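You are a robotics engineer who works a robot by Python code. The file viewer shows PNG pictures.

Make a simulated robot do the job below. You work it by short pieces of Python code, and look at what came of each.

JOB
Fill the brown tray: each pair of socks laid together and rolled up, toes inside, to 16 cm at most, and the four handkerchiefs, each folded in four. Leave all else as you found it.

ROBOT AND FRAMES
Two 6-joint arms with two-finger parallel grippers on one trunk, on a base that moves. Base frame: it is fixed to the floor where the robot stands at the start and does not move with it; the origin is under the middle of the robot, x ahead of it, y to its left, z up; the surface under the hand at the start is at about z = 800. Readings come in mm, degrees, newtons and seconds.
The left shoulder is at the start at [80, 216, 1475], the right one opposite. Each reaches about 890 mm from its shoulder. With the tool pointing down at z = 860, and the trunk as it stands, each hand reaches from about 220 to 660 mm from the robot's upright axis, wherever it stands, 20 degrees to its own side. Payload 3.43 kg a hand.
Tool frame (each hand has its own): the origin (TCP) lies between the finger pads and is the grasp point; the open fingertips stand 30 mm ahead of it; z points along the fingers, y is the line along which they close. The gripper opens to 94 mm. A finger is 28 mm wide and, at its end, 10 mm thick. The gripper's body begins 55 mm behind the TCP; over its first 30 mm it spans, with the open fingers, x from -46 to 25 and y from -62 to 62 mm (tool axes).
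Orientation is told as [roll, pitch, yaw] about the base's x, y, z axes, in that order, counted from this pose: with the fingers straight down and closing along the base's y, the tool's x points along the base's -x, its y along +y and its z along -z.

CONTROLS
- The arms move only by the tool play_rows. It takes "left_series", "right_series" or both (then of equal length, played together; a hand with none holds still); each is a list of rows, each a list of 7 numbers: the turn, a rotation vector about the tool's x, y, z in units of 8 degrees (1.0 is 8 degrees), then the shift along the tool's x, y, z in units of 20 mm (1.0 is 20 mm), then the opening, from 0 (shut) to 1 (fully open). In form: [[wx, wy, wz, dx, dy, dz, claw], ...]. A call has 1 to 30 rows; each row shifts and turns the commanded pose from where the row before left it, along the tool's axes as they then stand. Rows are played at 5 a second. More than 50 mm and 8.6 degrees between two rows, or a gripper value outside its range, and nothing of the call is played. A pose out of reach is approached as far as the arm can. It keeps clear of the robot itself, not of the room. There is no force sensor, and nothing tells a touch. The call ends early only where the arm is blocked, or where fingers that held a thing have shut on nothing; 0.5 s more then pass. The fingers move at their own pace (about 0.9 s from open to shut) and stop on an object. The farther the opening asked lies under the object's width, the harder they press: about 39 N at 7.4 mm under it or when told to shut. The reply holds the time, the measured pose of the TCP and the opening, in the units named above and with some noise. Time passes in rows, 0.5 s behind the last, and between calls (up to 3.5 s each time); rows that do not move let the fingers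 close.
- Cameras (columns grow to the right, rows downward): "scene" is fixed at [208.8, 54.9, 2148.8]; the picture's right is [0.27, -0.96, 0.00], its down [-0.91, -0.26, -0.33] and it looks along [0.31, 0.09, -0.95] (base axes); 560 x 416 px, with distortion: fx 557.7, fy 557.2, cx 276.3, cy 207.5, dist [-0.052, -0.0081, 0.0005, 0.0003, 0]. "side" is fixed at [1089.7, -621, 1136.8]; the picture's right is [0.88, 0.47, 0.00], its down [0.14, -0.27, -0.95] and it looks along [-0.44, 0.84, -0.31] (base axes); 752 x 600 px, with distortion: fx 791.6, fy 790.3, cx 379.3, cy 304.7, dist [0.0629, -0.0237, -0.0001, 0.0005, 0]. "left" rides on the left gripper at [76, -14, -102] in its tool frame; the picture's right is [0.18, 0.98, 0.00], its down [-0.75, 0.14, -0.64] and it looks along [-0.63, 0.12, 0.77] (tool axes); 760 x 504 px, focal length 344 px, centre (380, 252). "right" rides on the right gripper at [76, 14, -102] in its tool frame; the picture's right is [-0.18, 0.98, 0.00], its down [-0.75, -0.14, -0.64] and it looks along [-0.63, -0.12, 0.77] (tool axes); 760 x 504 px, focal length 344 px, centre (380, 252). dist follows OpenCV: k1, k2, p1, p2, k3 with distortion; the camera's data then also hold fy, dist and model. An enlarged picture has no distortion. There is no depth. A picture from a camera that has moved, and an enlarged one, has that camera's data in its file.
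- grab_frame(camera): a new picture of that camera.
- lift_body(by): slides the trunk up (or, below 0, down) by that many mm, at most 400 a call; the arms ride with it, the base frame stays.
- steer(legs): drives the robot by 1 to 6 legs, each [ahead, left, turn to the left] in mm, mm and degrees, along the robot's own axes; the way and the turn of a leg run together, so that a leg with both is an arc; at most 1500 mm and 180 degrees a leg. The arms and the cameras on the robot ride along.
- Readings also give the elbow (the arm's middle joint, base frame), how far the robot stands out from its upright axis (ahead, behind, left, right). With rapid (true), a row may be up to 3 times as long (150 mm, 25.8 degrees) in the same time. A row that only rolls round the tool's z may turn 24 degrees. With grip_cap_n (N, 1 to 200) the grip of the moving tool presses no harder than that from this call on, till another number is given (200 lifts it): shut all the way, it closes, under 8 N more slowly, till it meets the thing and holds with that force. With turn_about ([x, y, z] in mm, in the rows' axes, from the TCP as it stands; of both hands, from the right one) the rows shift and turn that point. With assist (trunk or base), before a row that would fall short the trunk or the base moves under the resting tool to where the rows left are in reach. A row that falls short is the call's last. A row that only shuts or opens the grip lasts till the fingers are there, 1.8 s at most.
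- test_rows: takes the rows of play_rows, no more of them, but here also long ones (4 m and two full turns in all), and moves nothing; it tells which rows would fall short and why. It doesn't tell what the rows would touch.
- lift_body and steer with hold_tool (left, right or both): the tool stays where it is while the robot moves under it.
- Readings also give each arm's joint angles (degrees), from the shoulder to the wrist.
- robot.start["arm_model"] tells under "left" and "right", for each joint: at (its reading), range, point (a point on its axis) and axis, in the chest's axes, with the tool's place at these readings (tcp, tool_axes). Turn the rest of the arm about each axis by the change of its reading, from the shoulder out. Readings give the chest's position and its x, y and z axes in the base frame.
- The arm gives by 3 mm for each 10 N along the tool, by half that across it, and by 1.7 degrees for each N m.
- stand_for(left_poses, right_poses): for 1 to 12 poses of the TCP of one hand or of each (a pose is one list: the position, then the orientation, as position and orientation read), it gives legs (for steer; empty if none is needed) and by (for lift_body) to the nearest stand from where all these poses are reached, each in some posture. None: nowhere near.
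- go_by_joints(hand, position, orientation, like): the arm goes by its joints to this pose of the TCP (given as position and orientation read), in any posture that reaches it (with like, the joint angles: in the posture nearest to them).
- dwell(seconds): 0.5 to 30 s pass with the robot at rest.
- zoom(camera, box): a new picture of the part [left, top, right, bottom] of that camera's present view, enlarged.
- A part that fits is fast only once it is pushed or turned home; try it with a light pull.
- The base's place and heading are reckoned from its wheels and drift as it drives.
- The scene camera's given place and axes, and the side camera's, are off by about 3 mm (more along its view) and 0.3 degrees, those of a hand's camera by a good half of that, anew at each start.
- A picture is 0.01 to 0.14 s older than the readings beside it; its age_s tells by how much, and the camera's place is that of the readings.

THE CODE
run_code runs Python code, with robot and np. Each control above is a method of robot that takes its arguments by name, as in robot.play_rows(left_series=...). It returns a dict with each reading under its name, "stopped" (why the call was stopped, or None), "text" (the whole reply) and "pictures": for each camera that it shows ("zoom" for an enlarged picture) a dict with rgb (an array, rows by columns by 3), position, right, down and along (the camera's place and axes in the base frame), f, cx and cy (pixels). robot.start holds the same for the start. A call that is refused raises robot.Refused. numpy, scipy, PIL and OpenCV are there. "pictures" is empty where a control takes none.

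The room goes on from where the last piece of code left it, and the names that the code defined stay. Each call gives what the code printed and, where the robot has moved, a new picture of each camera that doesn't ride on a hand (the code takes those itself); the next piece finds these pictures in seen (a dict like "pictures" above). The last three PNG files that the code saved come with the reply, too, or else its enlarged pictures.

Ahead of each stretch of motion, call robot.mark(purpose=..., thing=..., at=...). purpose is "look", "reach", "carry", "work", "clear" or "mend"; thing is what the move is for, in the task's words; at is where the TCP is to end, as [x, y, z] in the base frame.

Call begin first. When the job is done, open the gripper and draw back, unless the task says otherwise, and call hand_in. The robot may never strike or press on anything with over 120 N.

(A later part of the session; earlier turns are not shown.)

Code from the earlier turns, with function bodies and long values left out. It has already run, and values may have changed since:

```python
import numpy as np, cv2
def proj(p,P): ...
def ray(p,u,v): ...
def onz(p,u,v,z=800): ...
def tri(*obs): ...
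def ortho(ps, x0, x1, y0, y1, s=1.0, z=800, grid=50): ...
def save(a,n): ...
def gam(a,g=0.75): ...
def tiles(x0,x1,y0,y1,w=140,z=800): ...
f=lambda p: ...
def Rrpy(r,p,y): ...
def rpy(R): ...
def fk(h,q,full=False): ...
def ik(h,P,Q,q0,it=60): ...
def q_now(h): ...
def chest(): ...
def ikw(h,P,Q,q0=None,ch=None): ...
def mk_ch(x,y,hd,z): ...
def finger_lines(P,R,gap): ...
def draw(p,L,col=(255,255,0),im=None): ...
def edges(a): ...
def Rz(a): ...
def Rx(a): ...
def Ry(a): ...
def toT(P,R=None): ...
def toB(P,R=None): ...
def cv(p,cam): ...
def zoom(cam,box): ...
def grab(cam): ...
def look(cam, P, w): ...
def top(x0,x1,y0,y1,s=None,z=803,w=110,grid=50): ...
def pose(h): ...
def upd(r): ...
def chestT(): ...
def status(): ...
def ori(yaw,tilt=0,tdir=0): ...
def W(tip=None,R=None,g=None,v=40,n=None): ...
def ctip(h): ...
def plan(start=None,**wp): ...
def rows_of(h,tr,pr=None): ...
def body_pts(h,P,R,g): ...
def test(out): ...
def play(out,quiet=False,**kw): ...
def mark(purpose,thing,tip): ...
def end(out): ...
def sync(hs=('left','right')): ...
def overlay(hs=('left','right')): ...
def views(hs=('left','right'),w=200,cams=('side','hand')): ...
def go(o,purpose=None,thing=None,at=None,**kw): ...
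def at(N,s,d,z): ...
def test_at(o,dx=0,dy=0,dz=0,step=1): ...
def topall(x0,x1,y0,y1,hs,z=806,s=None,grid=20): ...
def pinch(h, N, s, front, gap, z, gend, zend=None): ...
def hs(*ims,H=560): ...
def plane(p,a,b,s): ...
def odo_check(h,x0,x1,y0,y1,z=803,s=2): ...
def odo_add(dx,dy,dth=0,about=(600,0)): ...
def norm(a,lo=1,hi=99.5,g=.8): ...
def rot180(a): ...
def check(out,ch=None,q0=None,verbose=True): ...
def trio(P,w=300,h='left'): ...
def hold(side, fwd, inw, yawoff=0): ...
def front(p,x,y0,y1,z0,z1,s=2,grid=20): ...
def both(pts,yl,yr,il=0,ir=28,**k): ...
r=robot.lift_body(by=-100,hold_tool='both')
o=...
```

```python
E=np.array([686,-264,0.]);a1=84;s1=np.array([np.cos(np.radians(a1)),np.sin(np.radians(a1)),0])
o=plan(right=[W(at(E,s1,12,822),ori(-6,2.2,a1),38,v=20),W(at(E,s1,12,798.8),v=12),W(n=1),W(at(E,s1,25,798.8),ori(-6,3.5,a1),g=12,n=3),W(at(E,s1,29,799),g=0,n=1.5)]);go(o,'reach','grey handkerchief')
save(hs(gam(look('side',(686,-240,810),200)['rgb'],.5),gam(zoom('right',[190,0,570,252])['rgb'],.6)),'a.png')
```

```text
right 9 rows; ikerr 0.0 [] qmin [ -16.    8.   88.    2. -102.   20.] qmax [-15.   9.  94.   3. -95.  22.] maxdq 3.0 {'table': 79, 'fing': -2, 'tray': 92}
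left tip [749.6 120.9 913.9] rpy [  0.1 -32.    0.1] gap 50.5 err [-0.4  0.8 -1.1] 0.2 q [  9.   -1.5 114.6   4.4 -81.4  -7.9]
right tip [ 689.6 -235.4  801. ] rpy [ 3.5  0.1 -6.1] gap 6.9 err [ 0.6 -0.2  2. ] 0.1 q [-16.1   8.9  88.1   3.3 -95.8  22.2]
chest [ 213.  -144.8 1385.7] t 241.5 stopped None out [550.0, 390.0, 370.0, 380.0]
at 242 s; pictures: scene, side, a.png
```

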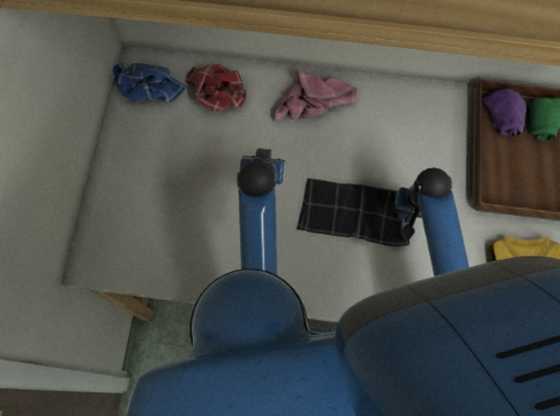

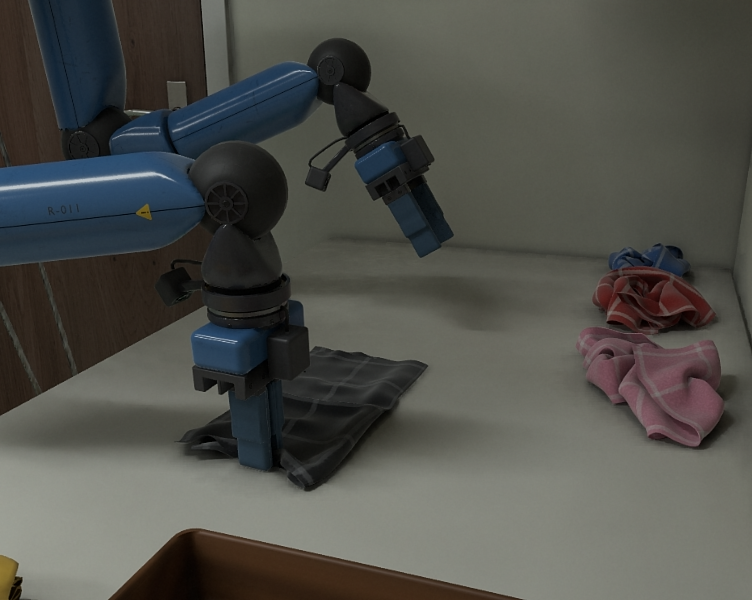

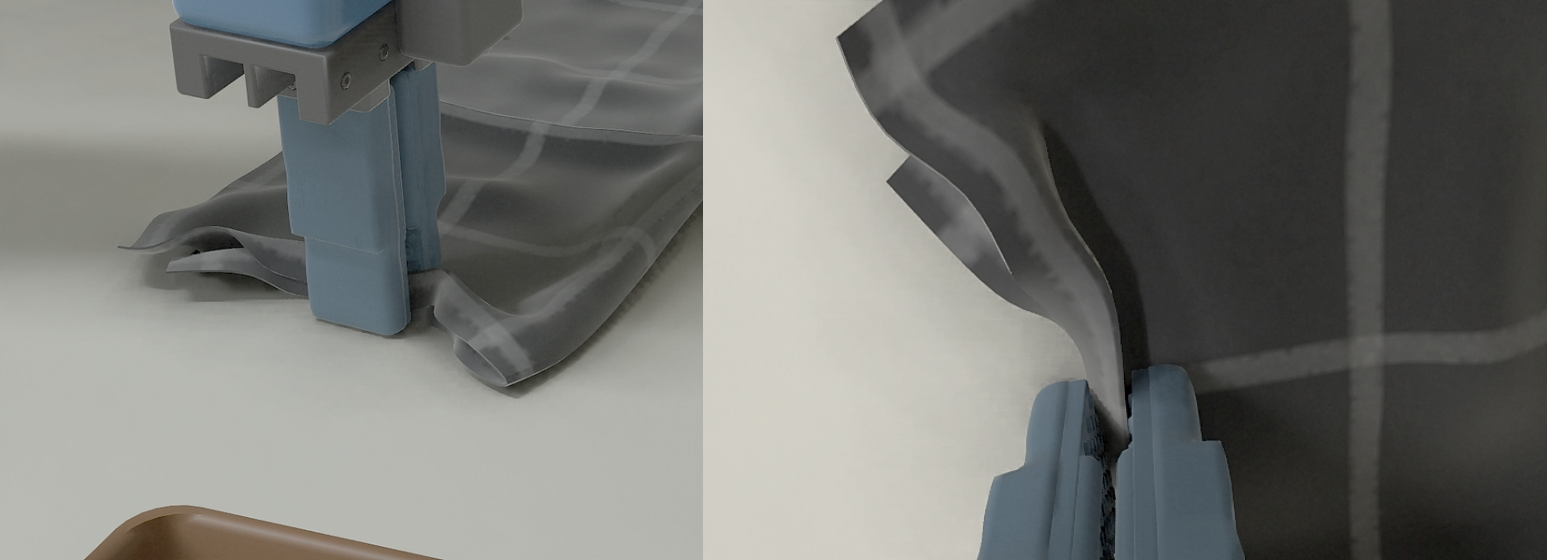

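```python
o=plan(right=[W(g=0,n=1),W((694,-222,880),ori(-5,10,-80),v=22),W((725,-215,1030),ori(-3,32,-70),v=32),W((775,-300,1135),ori(0,50,-65),v=32),W((838,-460,1135),ori(0,50,-75),v=24)])
check(o);test(o)
o2=plan(start={'right':o['right'][-1]},right=[W((838,-475,1060),ori(0,40,-85),v=20),W((838,-655,935),ori(0,28,-90),v=20),W((838,-570,905),ori(0,35,-90)),W((838,-495,818),ori(0,42,-90))])
check(o2,q0=check(o,verbose=False))
```

```text
right 22 rows; ikerr 62.9 [5, 6, 7, 8, 9, 10, 11, 12, 13, 14, 15, 16, 17] qmin [ -35.    9.   88.  -61. -115.  -21.] qmax [ -9.  35. 104.   3. -95.  26.] maxdq 7.0 {'table': 80, 'fing': -1, 'shelf': 27}
TEST: right hand would fall short: row 7, 8, 9, 10, 11, 12 (row 7: joint 5 at its end (1 is at the shoulder); short by 33.0 mm and 4.0 degrees; another posture of the arm reaches the last pose; with assist the robot looks for a place from which the rows are in reach)
right 21 rows; ikerr 0.0 [] qmin [  -8.   33.   32.  -52. -112.  -21.] qmax [ 18.  39.  92. -27. -78.  14.] maxdq 17.0 {'table': 39, 'fing': 11, 'shelf': 40, 'tray': 16}
at 242 s; pictures: scene, side
```

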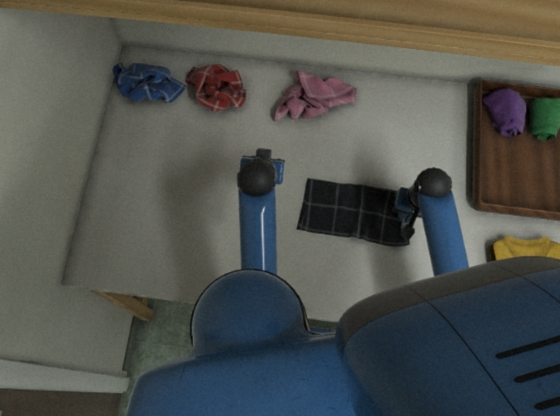

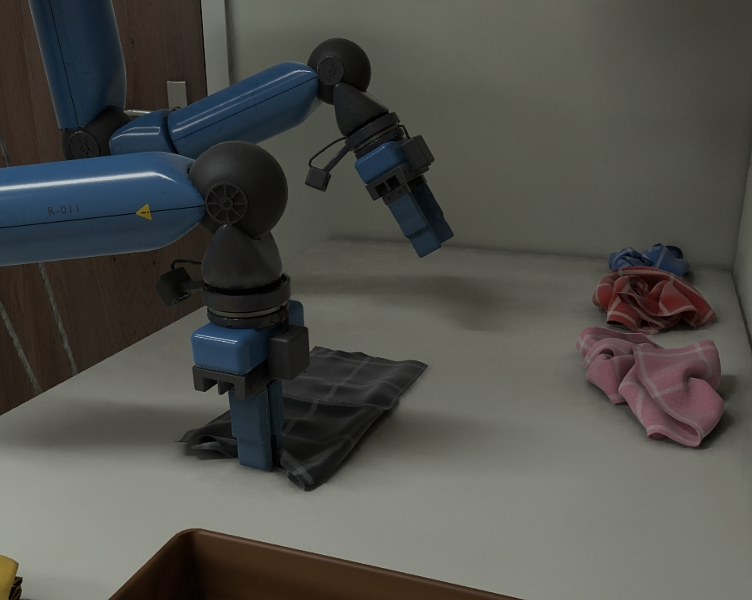

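```python
def oy(yaw,tilt): return ori(yaw,tilt,yaw-90)
o=plan(right=[W(g=0,n=1),W((694,-218,875),oy(8,10),v=22),W((712,-200,1000),oy(50,36),v=30),W((745,-260,1135),oy(85,58),v=30),W((762,-430,1140),oy(90,56),v=28)])
check(o);test(o)
o2=plan(start={'right':o['right'][-1]},right=[W((765,-548,1120),oy(90,52),v=20),W((785,-548,1060),oy(90,45),v=20),W((945,-548,935),oy(90,35),v=20),W((860,-548,905),oy(90,32)),W((787,-548,818),oy(90,30))])
check(o2,q0=check(o,verbose=False))
```

```text
right 22 rows; ikerr 0.0 [] qmin [ -39.    4.   88.  -40. -113.  -98.] qmax [ 14.  14. 142.  12. -89.  22.] maxdq 9.0 {'table': 80, 'fing': -1}
TEST: every row is in reach
right 25 rows; ikerr 0.0 [] qmin [  19.    8.   67.   12.  -94. -119.] qmax [  33.   34.  138.   25.  -67. -101.] maxdq 9.0 {'table': 60, 'fing': 13, 'tray': 26}
at 242 s; pictures: scene, side
```

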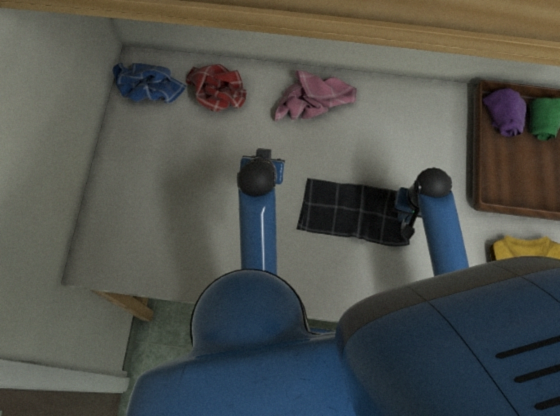

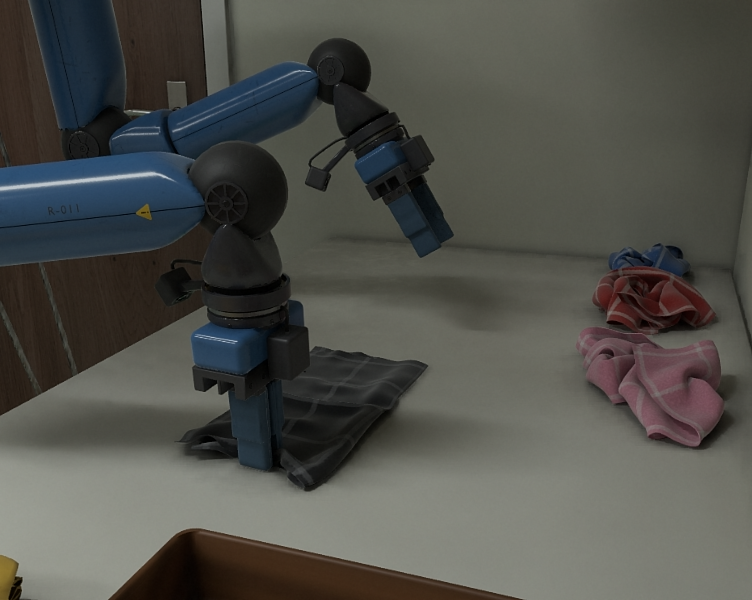

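```python
o=plan(right=[W(g=0,n=1),W((694,-218,875),oy(8,10),v=20)]);go(o,'carry','grey handkerchief',(787,-548,818))
save(hs(gam(look('side',(686,-200,840),280)['rgb'],.5),gam(grab('right')['rgb'],.6)),'a.png')
```

```text
right 5 rows; ikerr 0.0 [] qmin [ -25.    9.   88.  -10. -111.   13.] qmax [-16.  14.  94.   3. -95.  22.] maxdq 6.0 {'table': 80, 'fing': -1}
left tip [749.9 120.6 913.9] rpy [  0.1 -32.   -0. ] gap 50.5 err [-0.1  0.5 -1.1] 0.1 q [  9.   -1.5 114.6   4.5 -81.4  -7.9]
right tip [ 694.6 -218.2  874.4] rpy [-9.7  0.   7.6] gap 3.6 err [ 0.7 -0.4 -0.5] 0.5 q [ -25.    14.    94.1   -9.9 -110.6   13.7]
chest [ 213.6 -145.2 1385.7] t 243.1 stopped None out [550.0, 390.0, 370.0, 380.0]
at 243 s; pictures: scene, side, a.png
```

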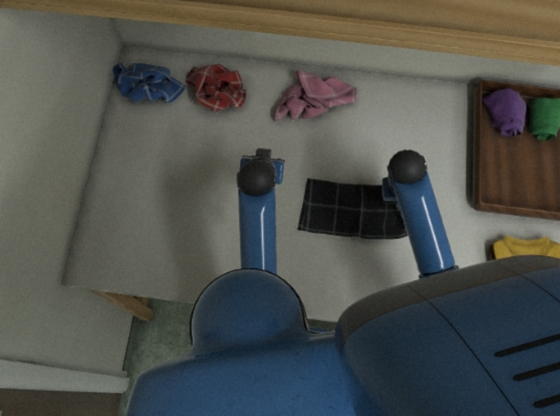

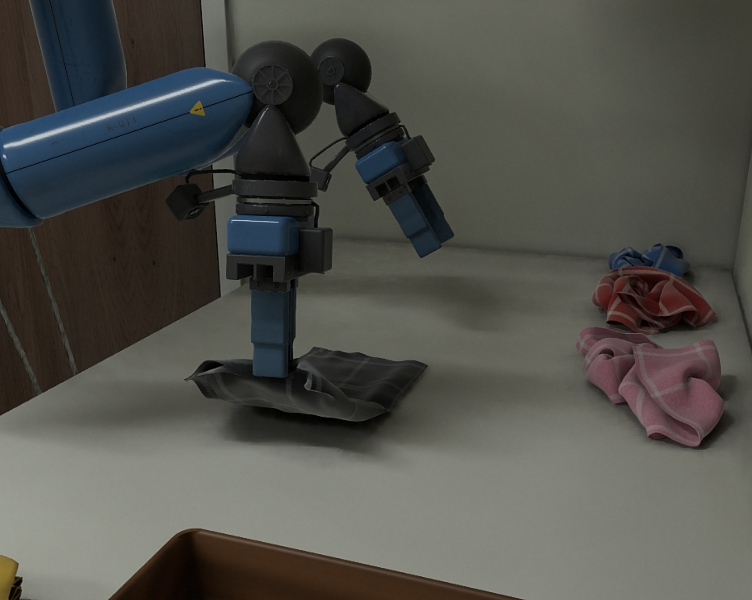

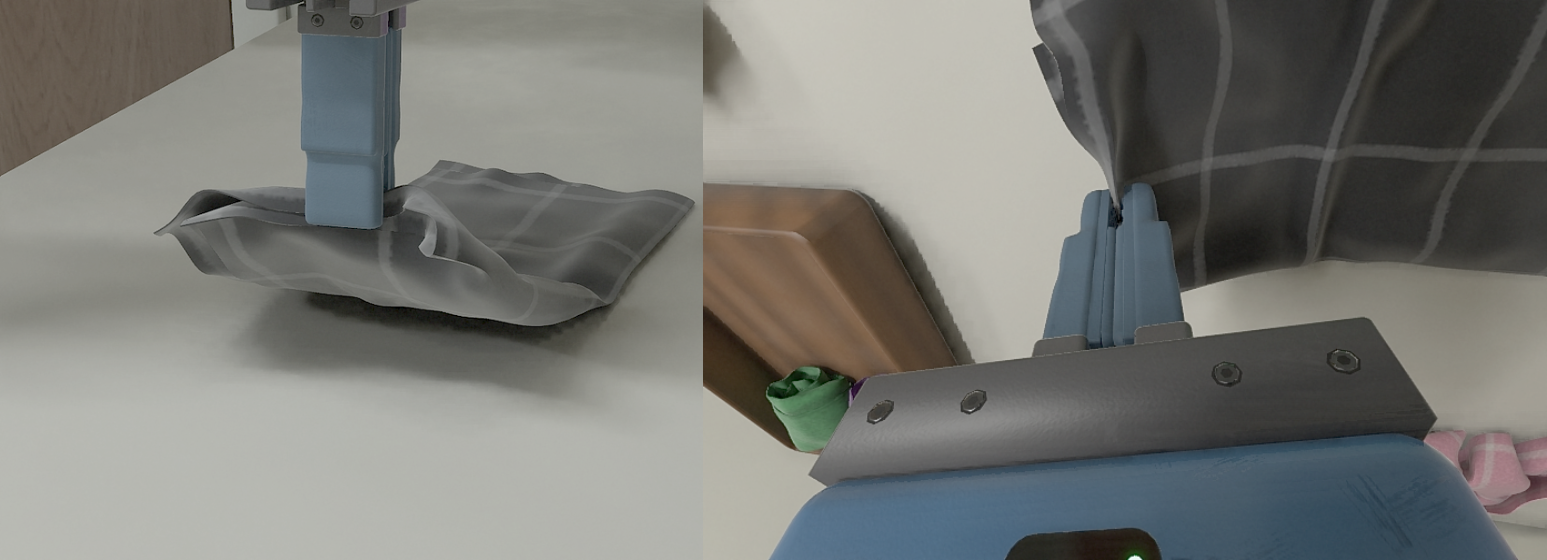

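```python
o=plan(right=[W((712,-200,1000),oy(50,36),v=30),W((745,-260,1135),oy(85,58),v=30),W((765,-440,1140),oy(90,56),v=28),W((772,-548,1125),oy(90,52),v=16)]);go(o)
```

```text
right 25 rows; ikerr 0.0 [] qmin [ -39.    3.   96.  -40. -113. -109.] qmax [ 32.  14. 142.  25. -89.   8.] maxdq 9.0 {'fing': 90}
left tip [750.  120.5 913.8] rpy [  0.1 -32.   -0. ] gap 50.5 err [ 0.   0.4 -1.2] 0.1 q [  9.   -1.5 114.6   4.5 -81.4  -7.9]
right tip [ 772.5 -550.1 1122.9] rpy [-52.   -0.2  90. ] gap 3.3 err [ 0.5 -2.1 -2.1] 0.2 q [  32.3   14.   127.4   25.3  -93.9 -109.5]
chest [ 213.7 -145.3 1385.7] t 248.5 stopped None out [570.0, 390.0, 370.0, 510.0]
at 249 s; pictures: scene, side
```

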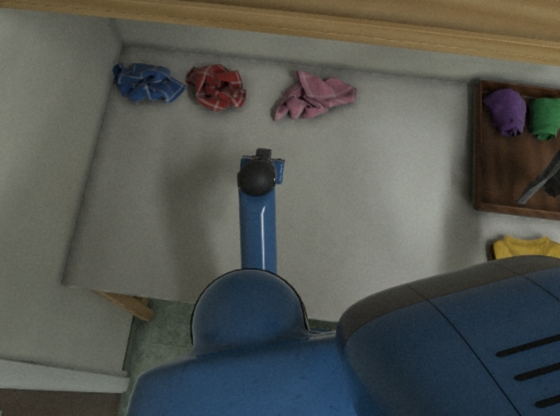

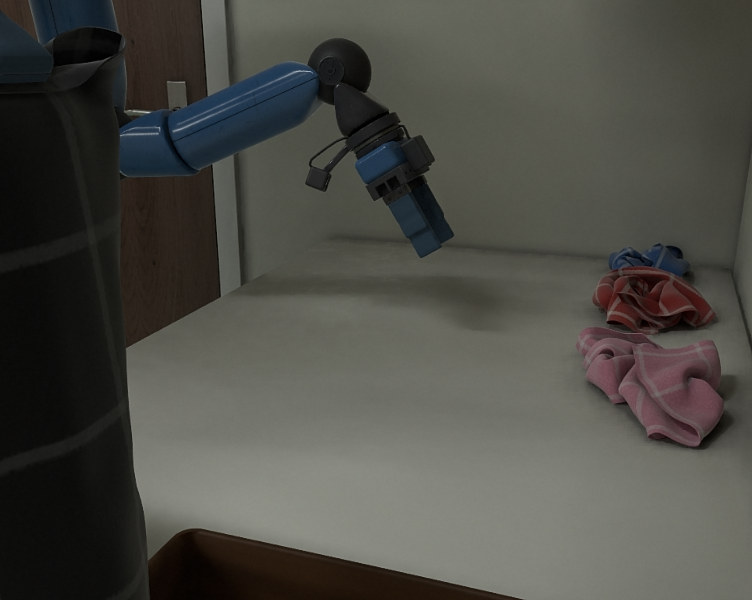

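```python
pd=grab('side');ps=look('scene',(780,-548,950),330);pr=grab('right');pl=grab('left')
save(np.vstack([hs(gam(pd['rgb'],.55),gam(ps['rgb'],.55),H=560)[:,:1450],hs(gam(pr['rgb'],.6),gam(pl['rgb'],.6),H=504)[:,:1450]]),'a.png')
```

```text
at 250 s; pictures: a.png
```

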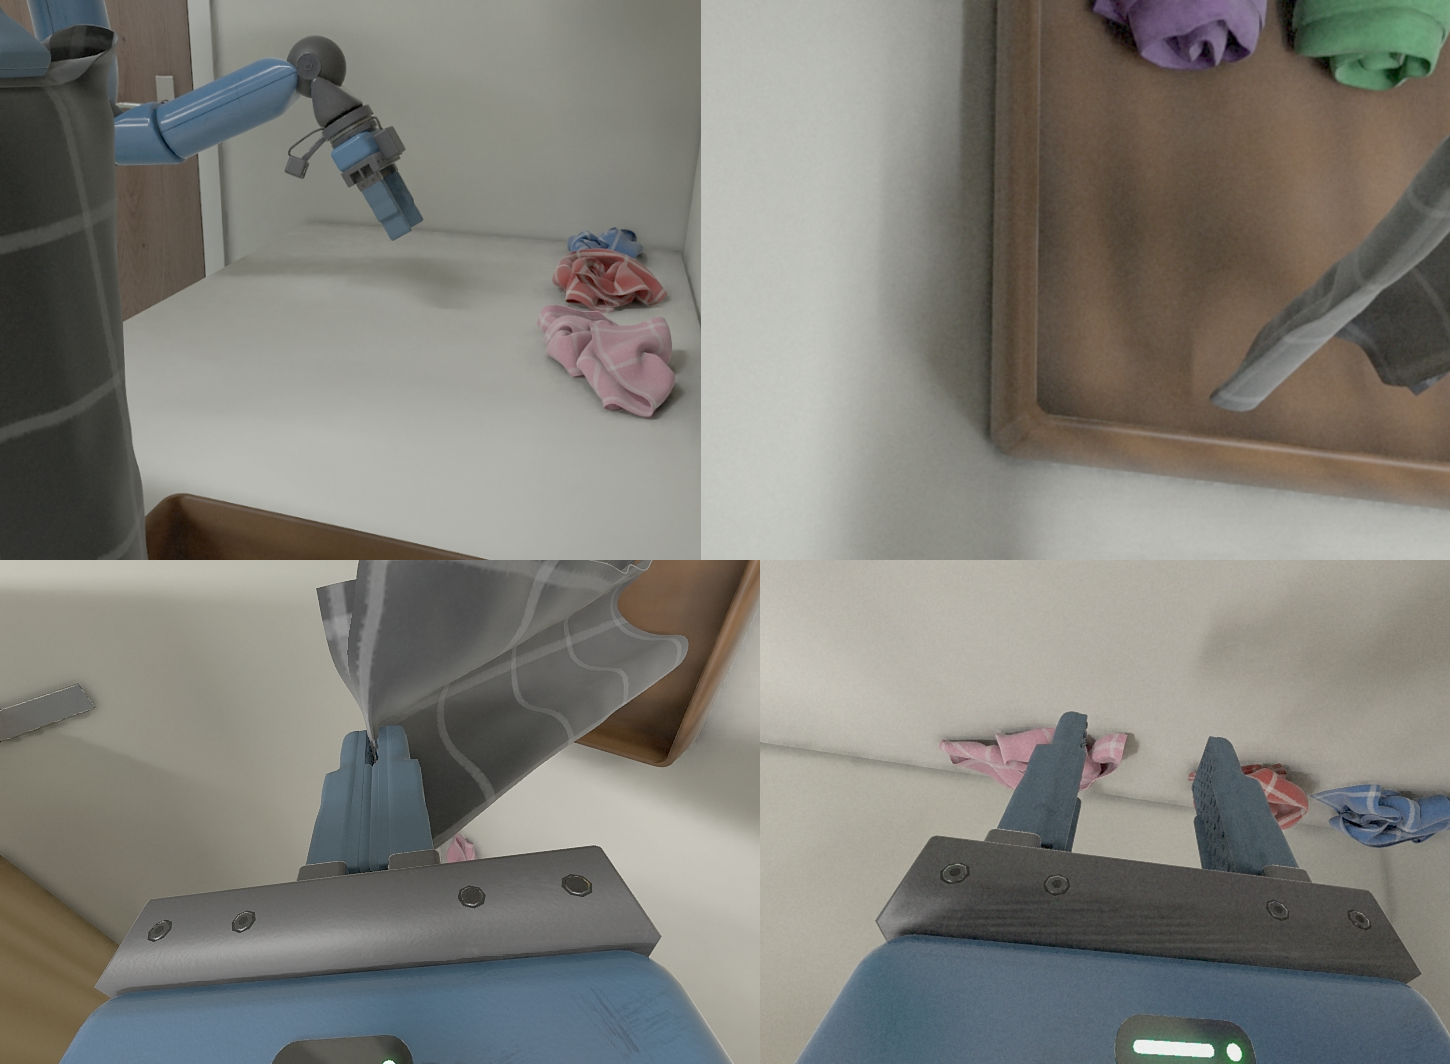

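```python
ps=look('scene',(780,-548,880),200);pr2=zoom('right',[460,0,760,200])
save(hs(gam(ortho(ps,680,880,-660,-420,3,z=862,grid=20),.55),gam(ortho(pr2,680,880,-660,-420,3,z=862,grid=20),.6),H=600),'a.png')
save(hs(gam(pr2['rgb'],.6),gam(zoom('side',[0,0,260,208])['rgb'],.5),H=560),'b.png')
```

```text
at 251 s; pictures: a.png, b.png
```

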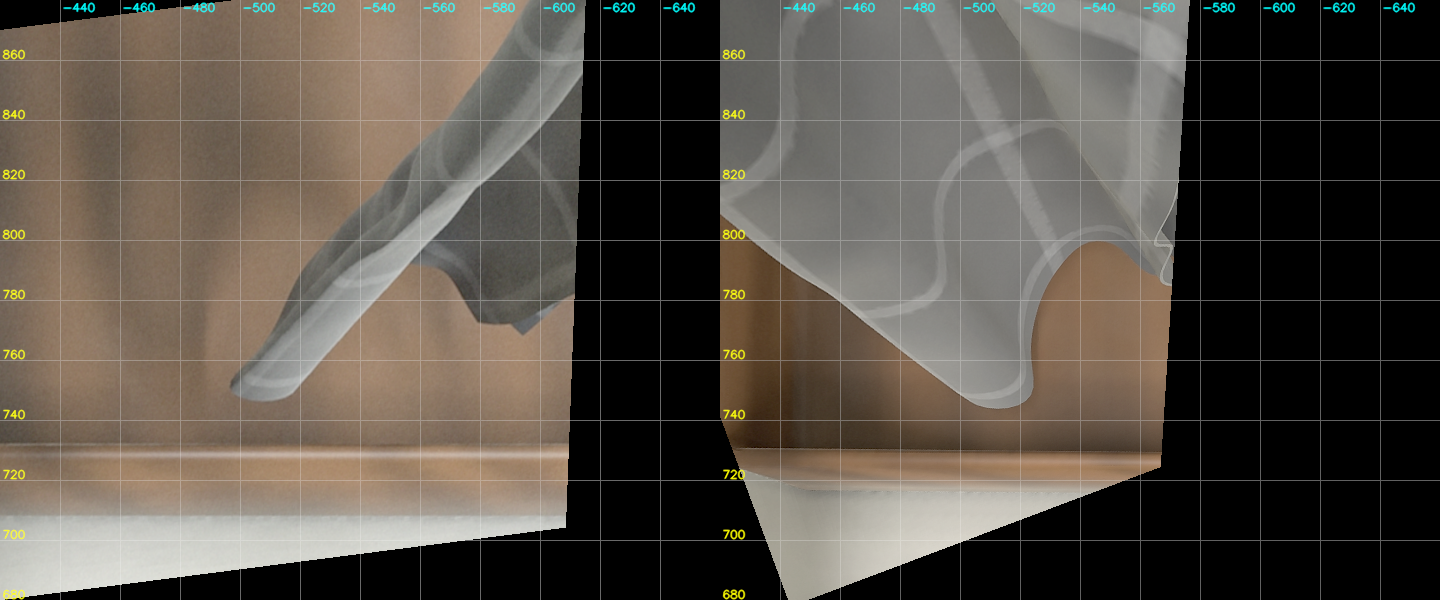

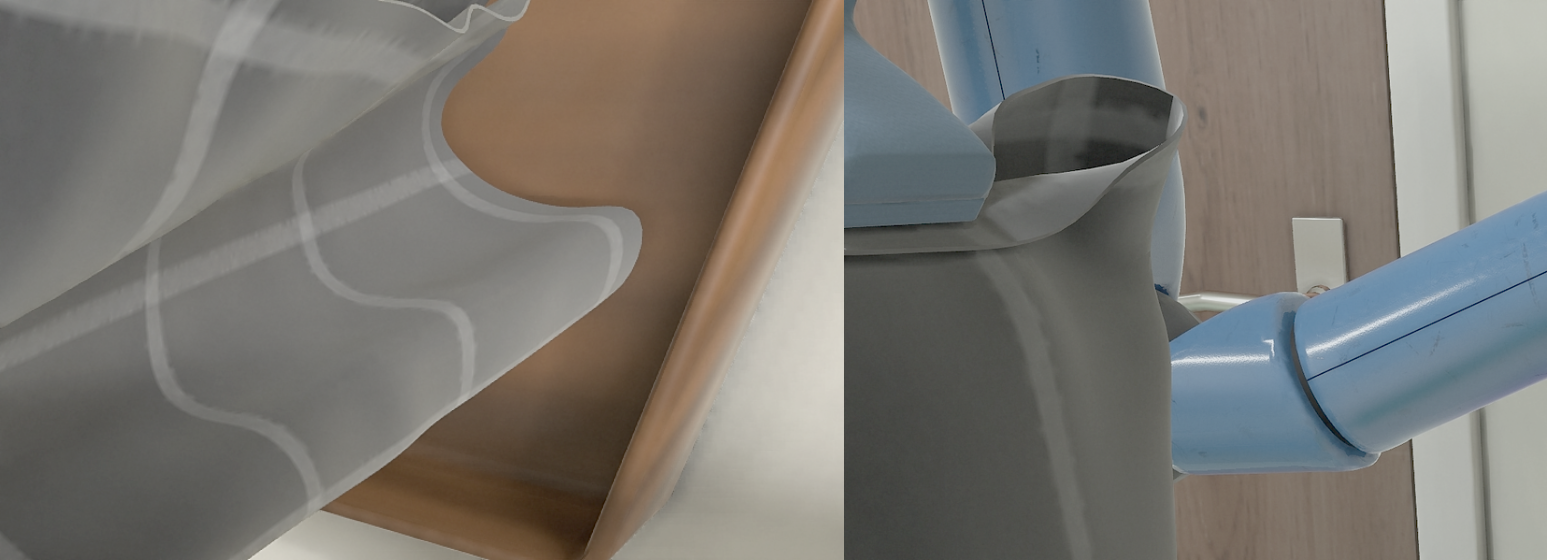

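```python
o=plan(right=[W((778,-548,1085),oy(90,48),v=16),W((795,-548,1054),oy(90,45),v=12),W((872,-548,988),oy(90,38),v=20),W((942,-548,936),oy(90,34),v=18)]);go(o,'work','grey handkerchief')
ps=look('scene',(840,-548,830),330);pr=grab('right')
save(hs(gam(ortho(ps,700,1000,-680,-400,2,z=806,grid=20),.55),gam(pr['rgb'],.6),H=600),'a.png')
```

```text
right 16 rows; ikerr 0.0 [] qmin [  19.   13.   67.   12.  -93. -112.] qmax [  31.   34.  126.   24.  -69. -110.] maxdq 6.0 {}
left tip [749.8 120.7 913.8] rpy [  0.1 -32.    0.1] gap 50.5 err [-0.2  0.6 -1.2] 0.2 q [  9.   -1.5 114.6   4.5 -81.4  -7.9]
right tip [ 942.  -548.8  934.1] rpy [-33.8  -0.1  90. ] gap 3.3 err [ 0.1 -0.8 -1.9] 0.2 q [  19.5   34.    66.9   11.8  -69.1 -110.9]
chest [ 213.5 -144.9 1385.7] t 254.5 stopped None out [740.0, 390.0, 370.0, 500.0]
at 255 s; pictures: scene, side, a.png
```

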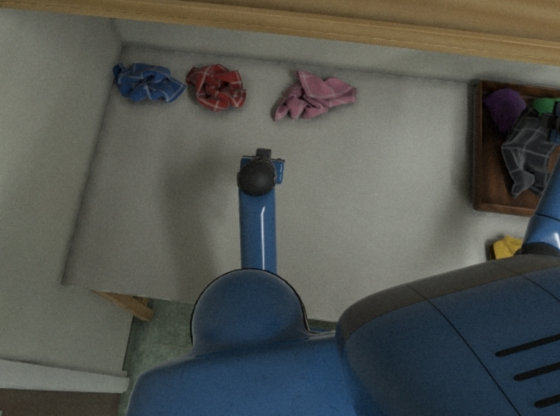

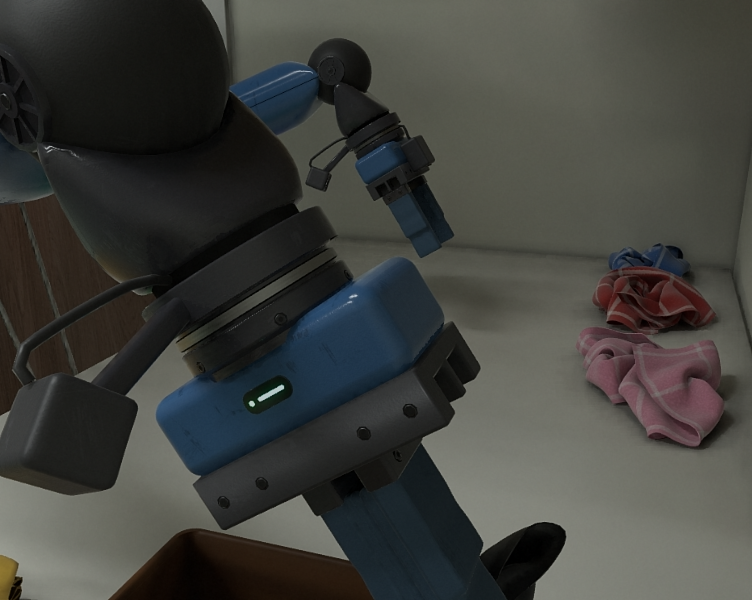

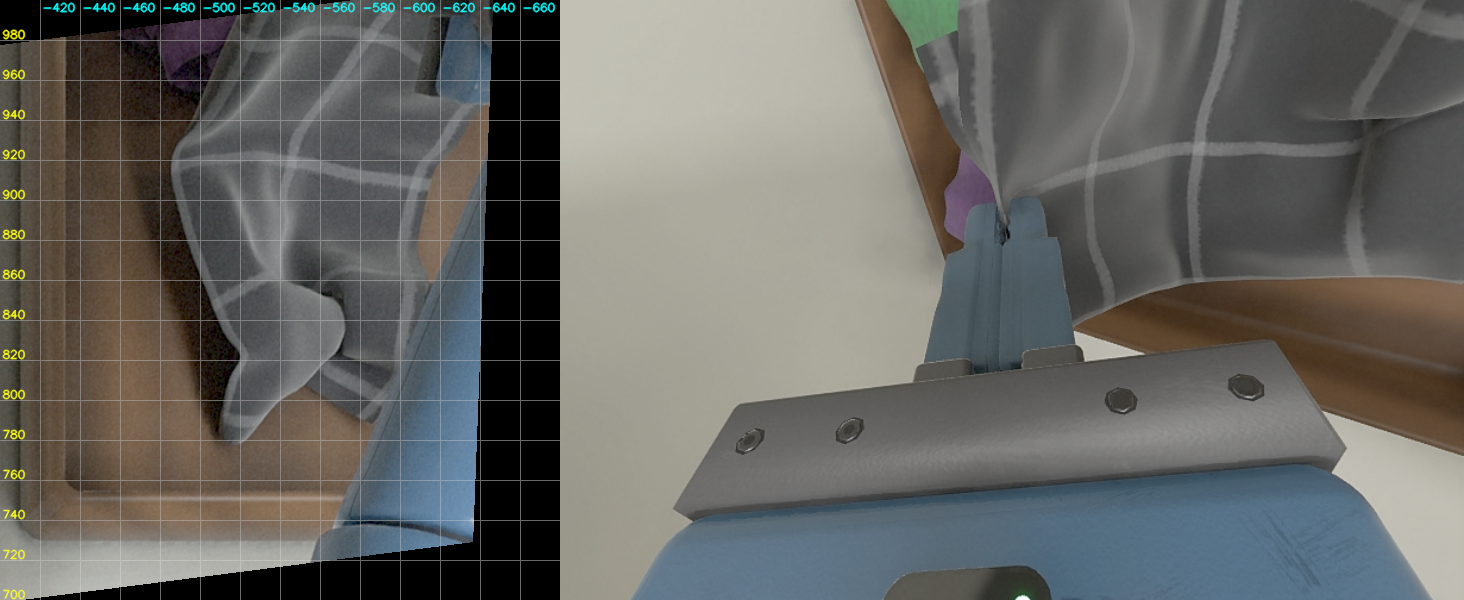

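```python
o=plan(right=[W((860,-548,1030),oy(90,42),v=28),W((775,-548,1100),oy(90,50),v=22),W((758,-548,1090),oy(90,50),v=10)]);go(o,'mend','grey handkerchief',(985,-548,950))
ps=look('scene',(780,-548,860),260);pr=grab('right')
save(hs(gam(ortho(ps,700,900,-660,-420,3,z=830,grid=20),.55),gam(pr['rgb'],.6),H=600),'a.png')
```

```text
right 12 rows; ikerr 0.0 [] qmin [  20.   10.   77.   12.  -93. -112.] qmax [  33.   30.  127.   25.  -74. -110.] maxdq 8.0 {}
left tip [749.8 120.7 913.9] rpy [  0.1 -32.    0.1] gap 50.5 err [-0.2  0.7 -1.1] 0.2 q [  9.   -1.5 114.6   4.5 -81.4  -7.9]
right tip [ 757.6 -549.8 1088.6] rpy [-50.   -0.2  89.7] gap 3.3 err [-0.4 -1.7 -1.4] 0.4 q [  33.     9.6  127.    24.9  -91.5 -111.9]
chest [ 213.4 -144.9 1385.7] t 257.6 stopped None out [560.0, 390.0, 370.0, 510.0]
at 258 s; pictures: scene, side, a.png
```

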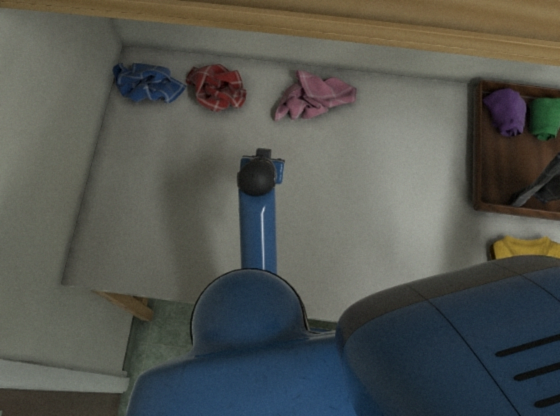

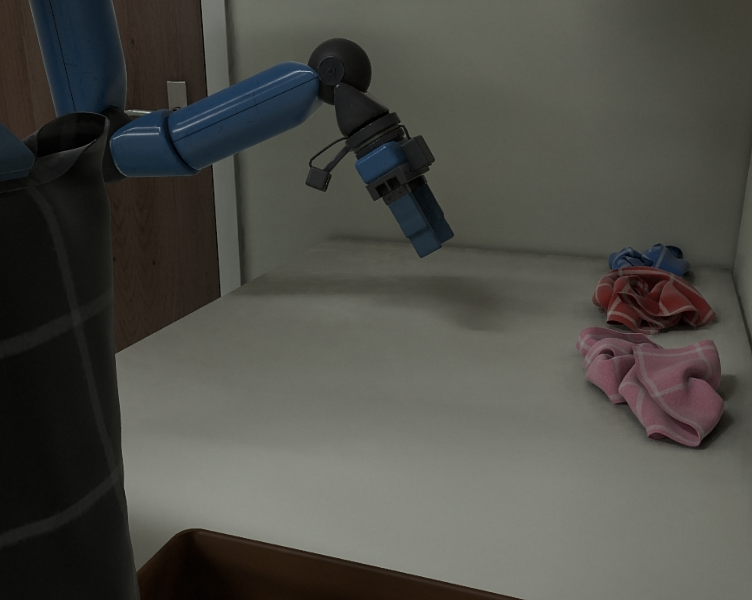

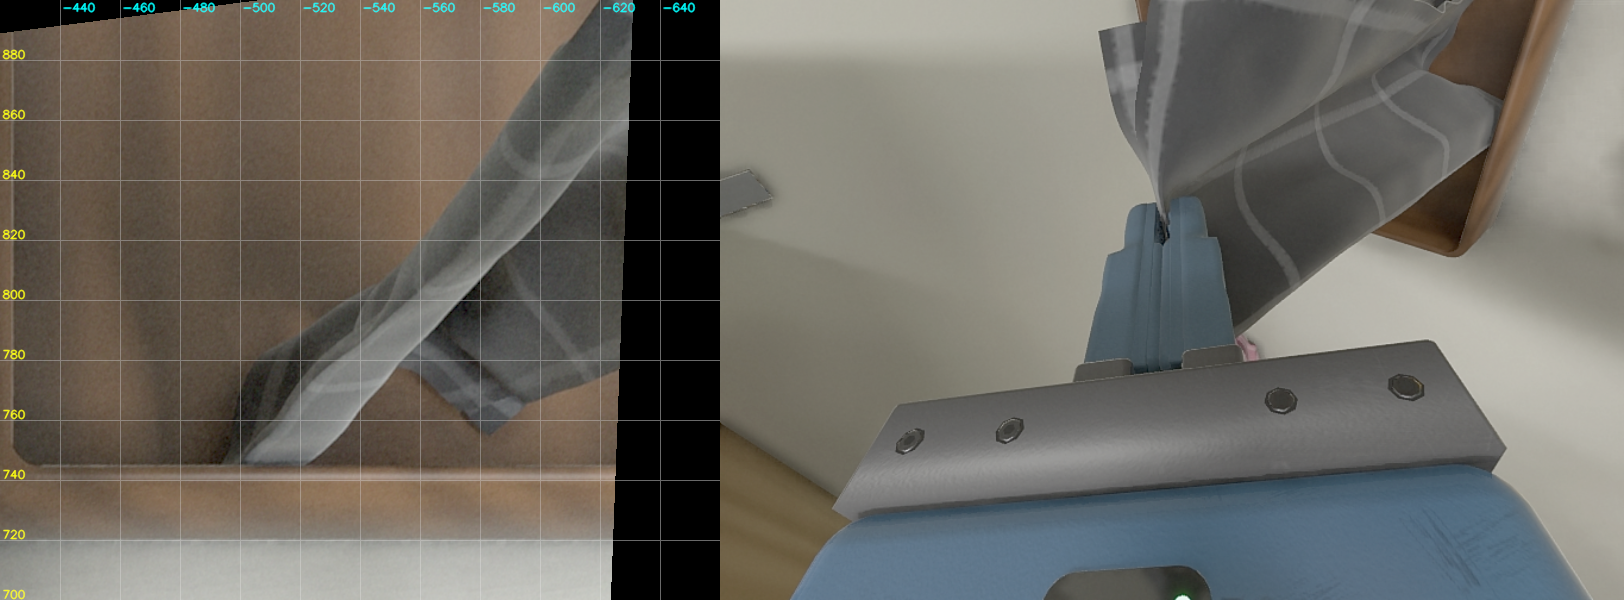

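```python
o=plan(right=[W((762,-510,1138),oy(88,54),v=20),W((745,-220,1125),ori(50,42,10),v=36),W((738,45,1092),ori(4,22,40),v=30)],
 left=[W((752,180,920)),W((760,330,925),ori(0,34,0)),W()])
check(o);test(o)
o2=plan(start={'right':o['right'][-1]},right=[W((732,22,1062),ori(2,20,42),v=14),W((715,-90,1025),ori(0,22,45),v=28),W((700,-200,925),ori(0,15,70),v=30),W((692,-285,835),ori(0,20,90),v=28),W((690,-345,815),ori(0,22,90),v=22)])
check(o2,q0=check(o,verbose=False))
```

```text
right 21 rows; ikerr 0.7 [] qmin [ -43.   10.   93.  -12. -115. -109.] qmax [ 31.  38. 140.  24. -93.  38.] maxdq 9.0 {'shelf': 64}
left 21 rows; ikerr 0.0 [] qmin [ 12.  -1.  99.   6. -84. -35.] qmax [ 38.  12. 114.  20. -82. -11.] maxdq 3.0 {}
 hands apart 181
TEST: every row is in reach
right 20 rows; ikerr 0.0 [] qmin [ -43.    7.   89.   -1. -111.   -7.] qmax [  10.   37.  113.   22. -100.   39.] maxdq 5.0 {'table': 70, 'fing': 11, 'shelf': 69, 'tray': 20}
at 258 s; pictures: scene, side
```

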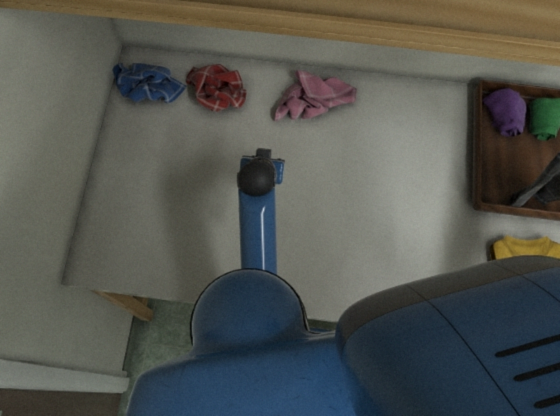

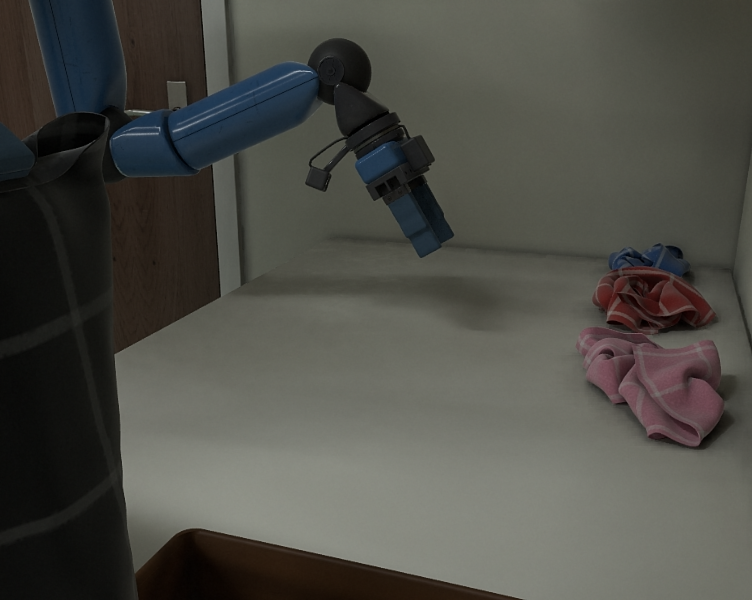

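```python
mark('mend','grey handkerchief',(690,-335,815));play(o,quiet=True)
save(hs(gam(look('side',(738,45,950),420)['rgb'],.5),gam(grab('right')['rgb'],.6)),'a.png')
o2=plan(right=[W((732,22,1062),ori(2,20,42),v=14),W((715,-90,1025),ori(0,22,45),v=28),W((700,-200,925),ori(0,15,70),v=30),W((692,-280,835),ori(0,15,90),v=28),W((690,-335,815),ori(0,15,90),v=22)]);go(o2)
save(hs(gam(look('side',(690,-200,810),380)['rgb'],.5),top(580,820,-380,20,2,z=803,grid=20)),'b.png')
```

```text
right 19 rows; ikerr 0.0 [] qmin [ -43.    7.   92.   -1. -111.   -3.] qmax [   5.   37.  113.   15. -100.   39.] maxdq 5.0 {'table': 81, 'fing': 12, 'shelf': 69, 'tray': 31}
left tip [759.3 331.  923.8] rpy [ -0.1 -33.8   0.2] gap 50.5 err [-0.6  1.  -1.2] 0.3 q [ 38.4  12.4  98.7  20.2 -83.7 -35.2]
right tip [ 690.4 -334.8  814.3] rpy [15.2 -0.1 -0. ] gap 3.3 err [ 0.4  0.1 -0.7] 0.2 q [  4.7   6.9  91.7  15.4 -99.5  -2.7]
chest [ 213.7 -144.8 1385.7] t 268.4 stopped None out [560.0, 390.0, 530.0, 380.0]
at 268 s; pictures: scene, side, a.png, b.png
```

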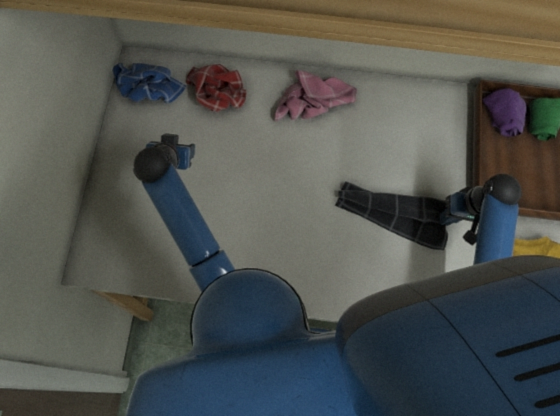

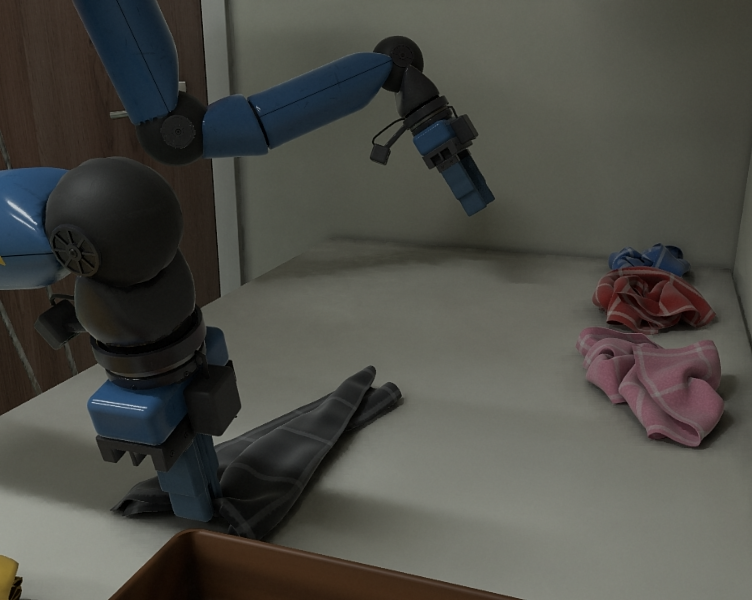

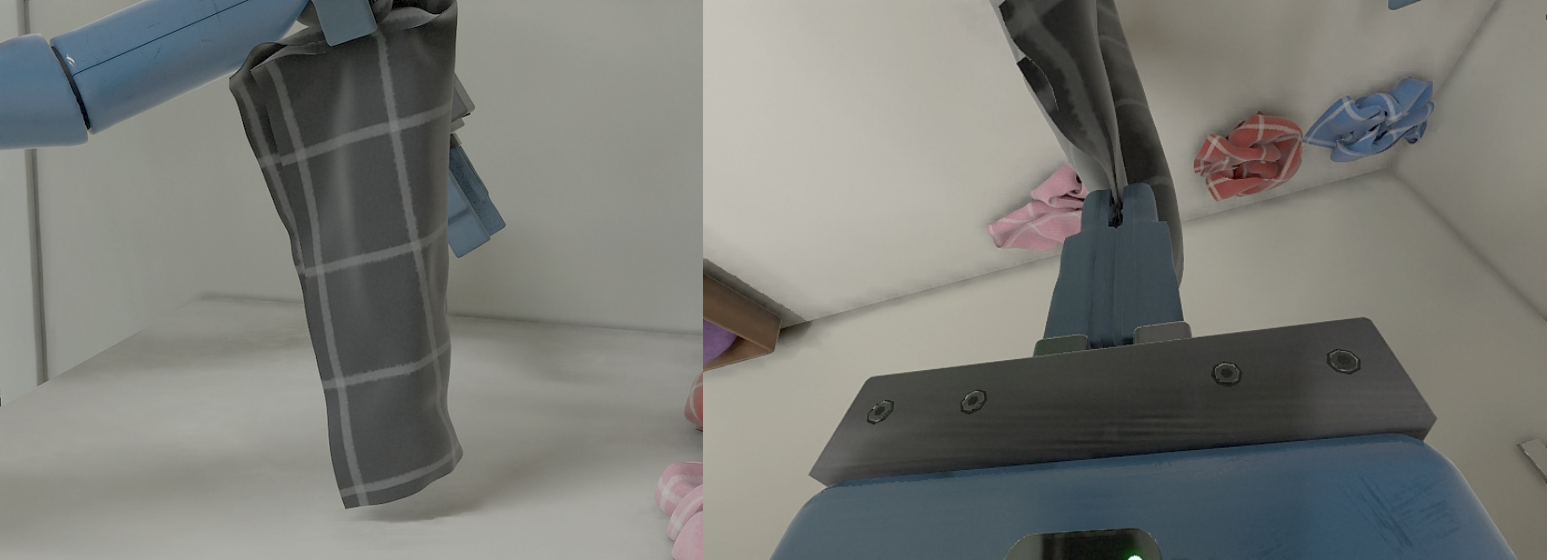

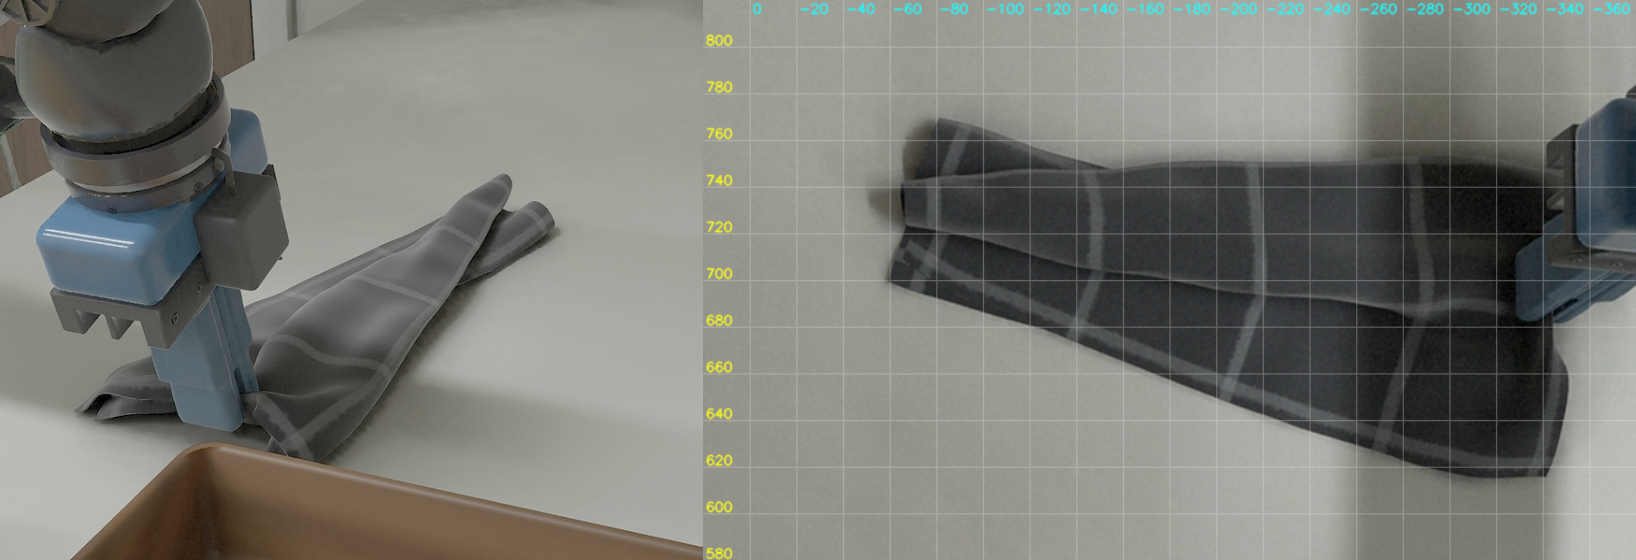

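```python
o=plan(left=[W((760,60,900),ori(-70,14,-20),44),W((757,-75,868),ori(-100,0),40,v=30)]);go(o,'mend','grey handkerchief',(756,-95,800))
pl=zoom('left',[190,0,570,252]);pd=look('side',(730,-90,815),200)
save(hs(gam(pd['rgb'],.5),gam(pl['rgb'],.6)),'a.png')
save(hs(gam(ortho(pl,660,800,-180,-40,5,z=802,grid=10),.55),gam(ortho(pd,660,800,-180,-40,5,z=802,grid=10),.5),H=700),'b.png')
```

```text
left 14 rows; ikerr 0.0 [] qmin [ -17.    9.   82.   -0. -104.  -83.] qmax [ 35.  22. 106.  19. -86. -40.] maxdq 6.0 {'fing': 68}
left tip [757.2 -74.4 866.9] rpy [  0.    0.2 -99.9] gap 41.2 err [ 0.2  0.5 -1.1] 0.2 q [ -17.    21.4   82.4   -0.2 -103.9  -82.5]
right tip [ 690.9 -336.1  813.9] rpy [15.2 -0.1 -0. ] gap 3.3 err [ 0.8 -1.2 -1.1] 0.2 q [  4.8   6.9  91.6  15.4 -99.5  -2.8]
chest [ 213.9 -145.6 1385.7] t 271.6 stopped None out [600.0, 390.0, 370.0, 380.0]
at 272 s; pictures: scene, side, a.png, b.png
```

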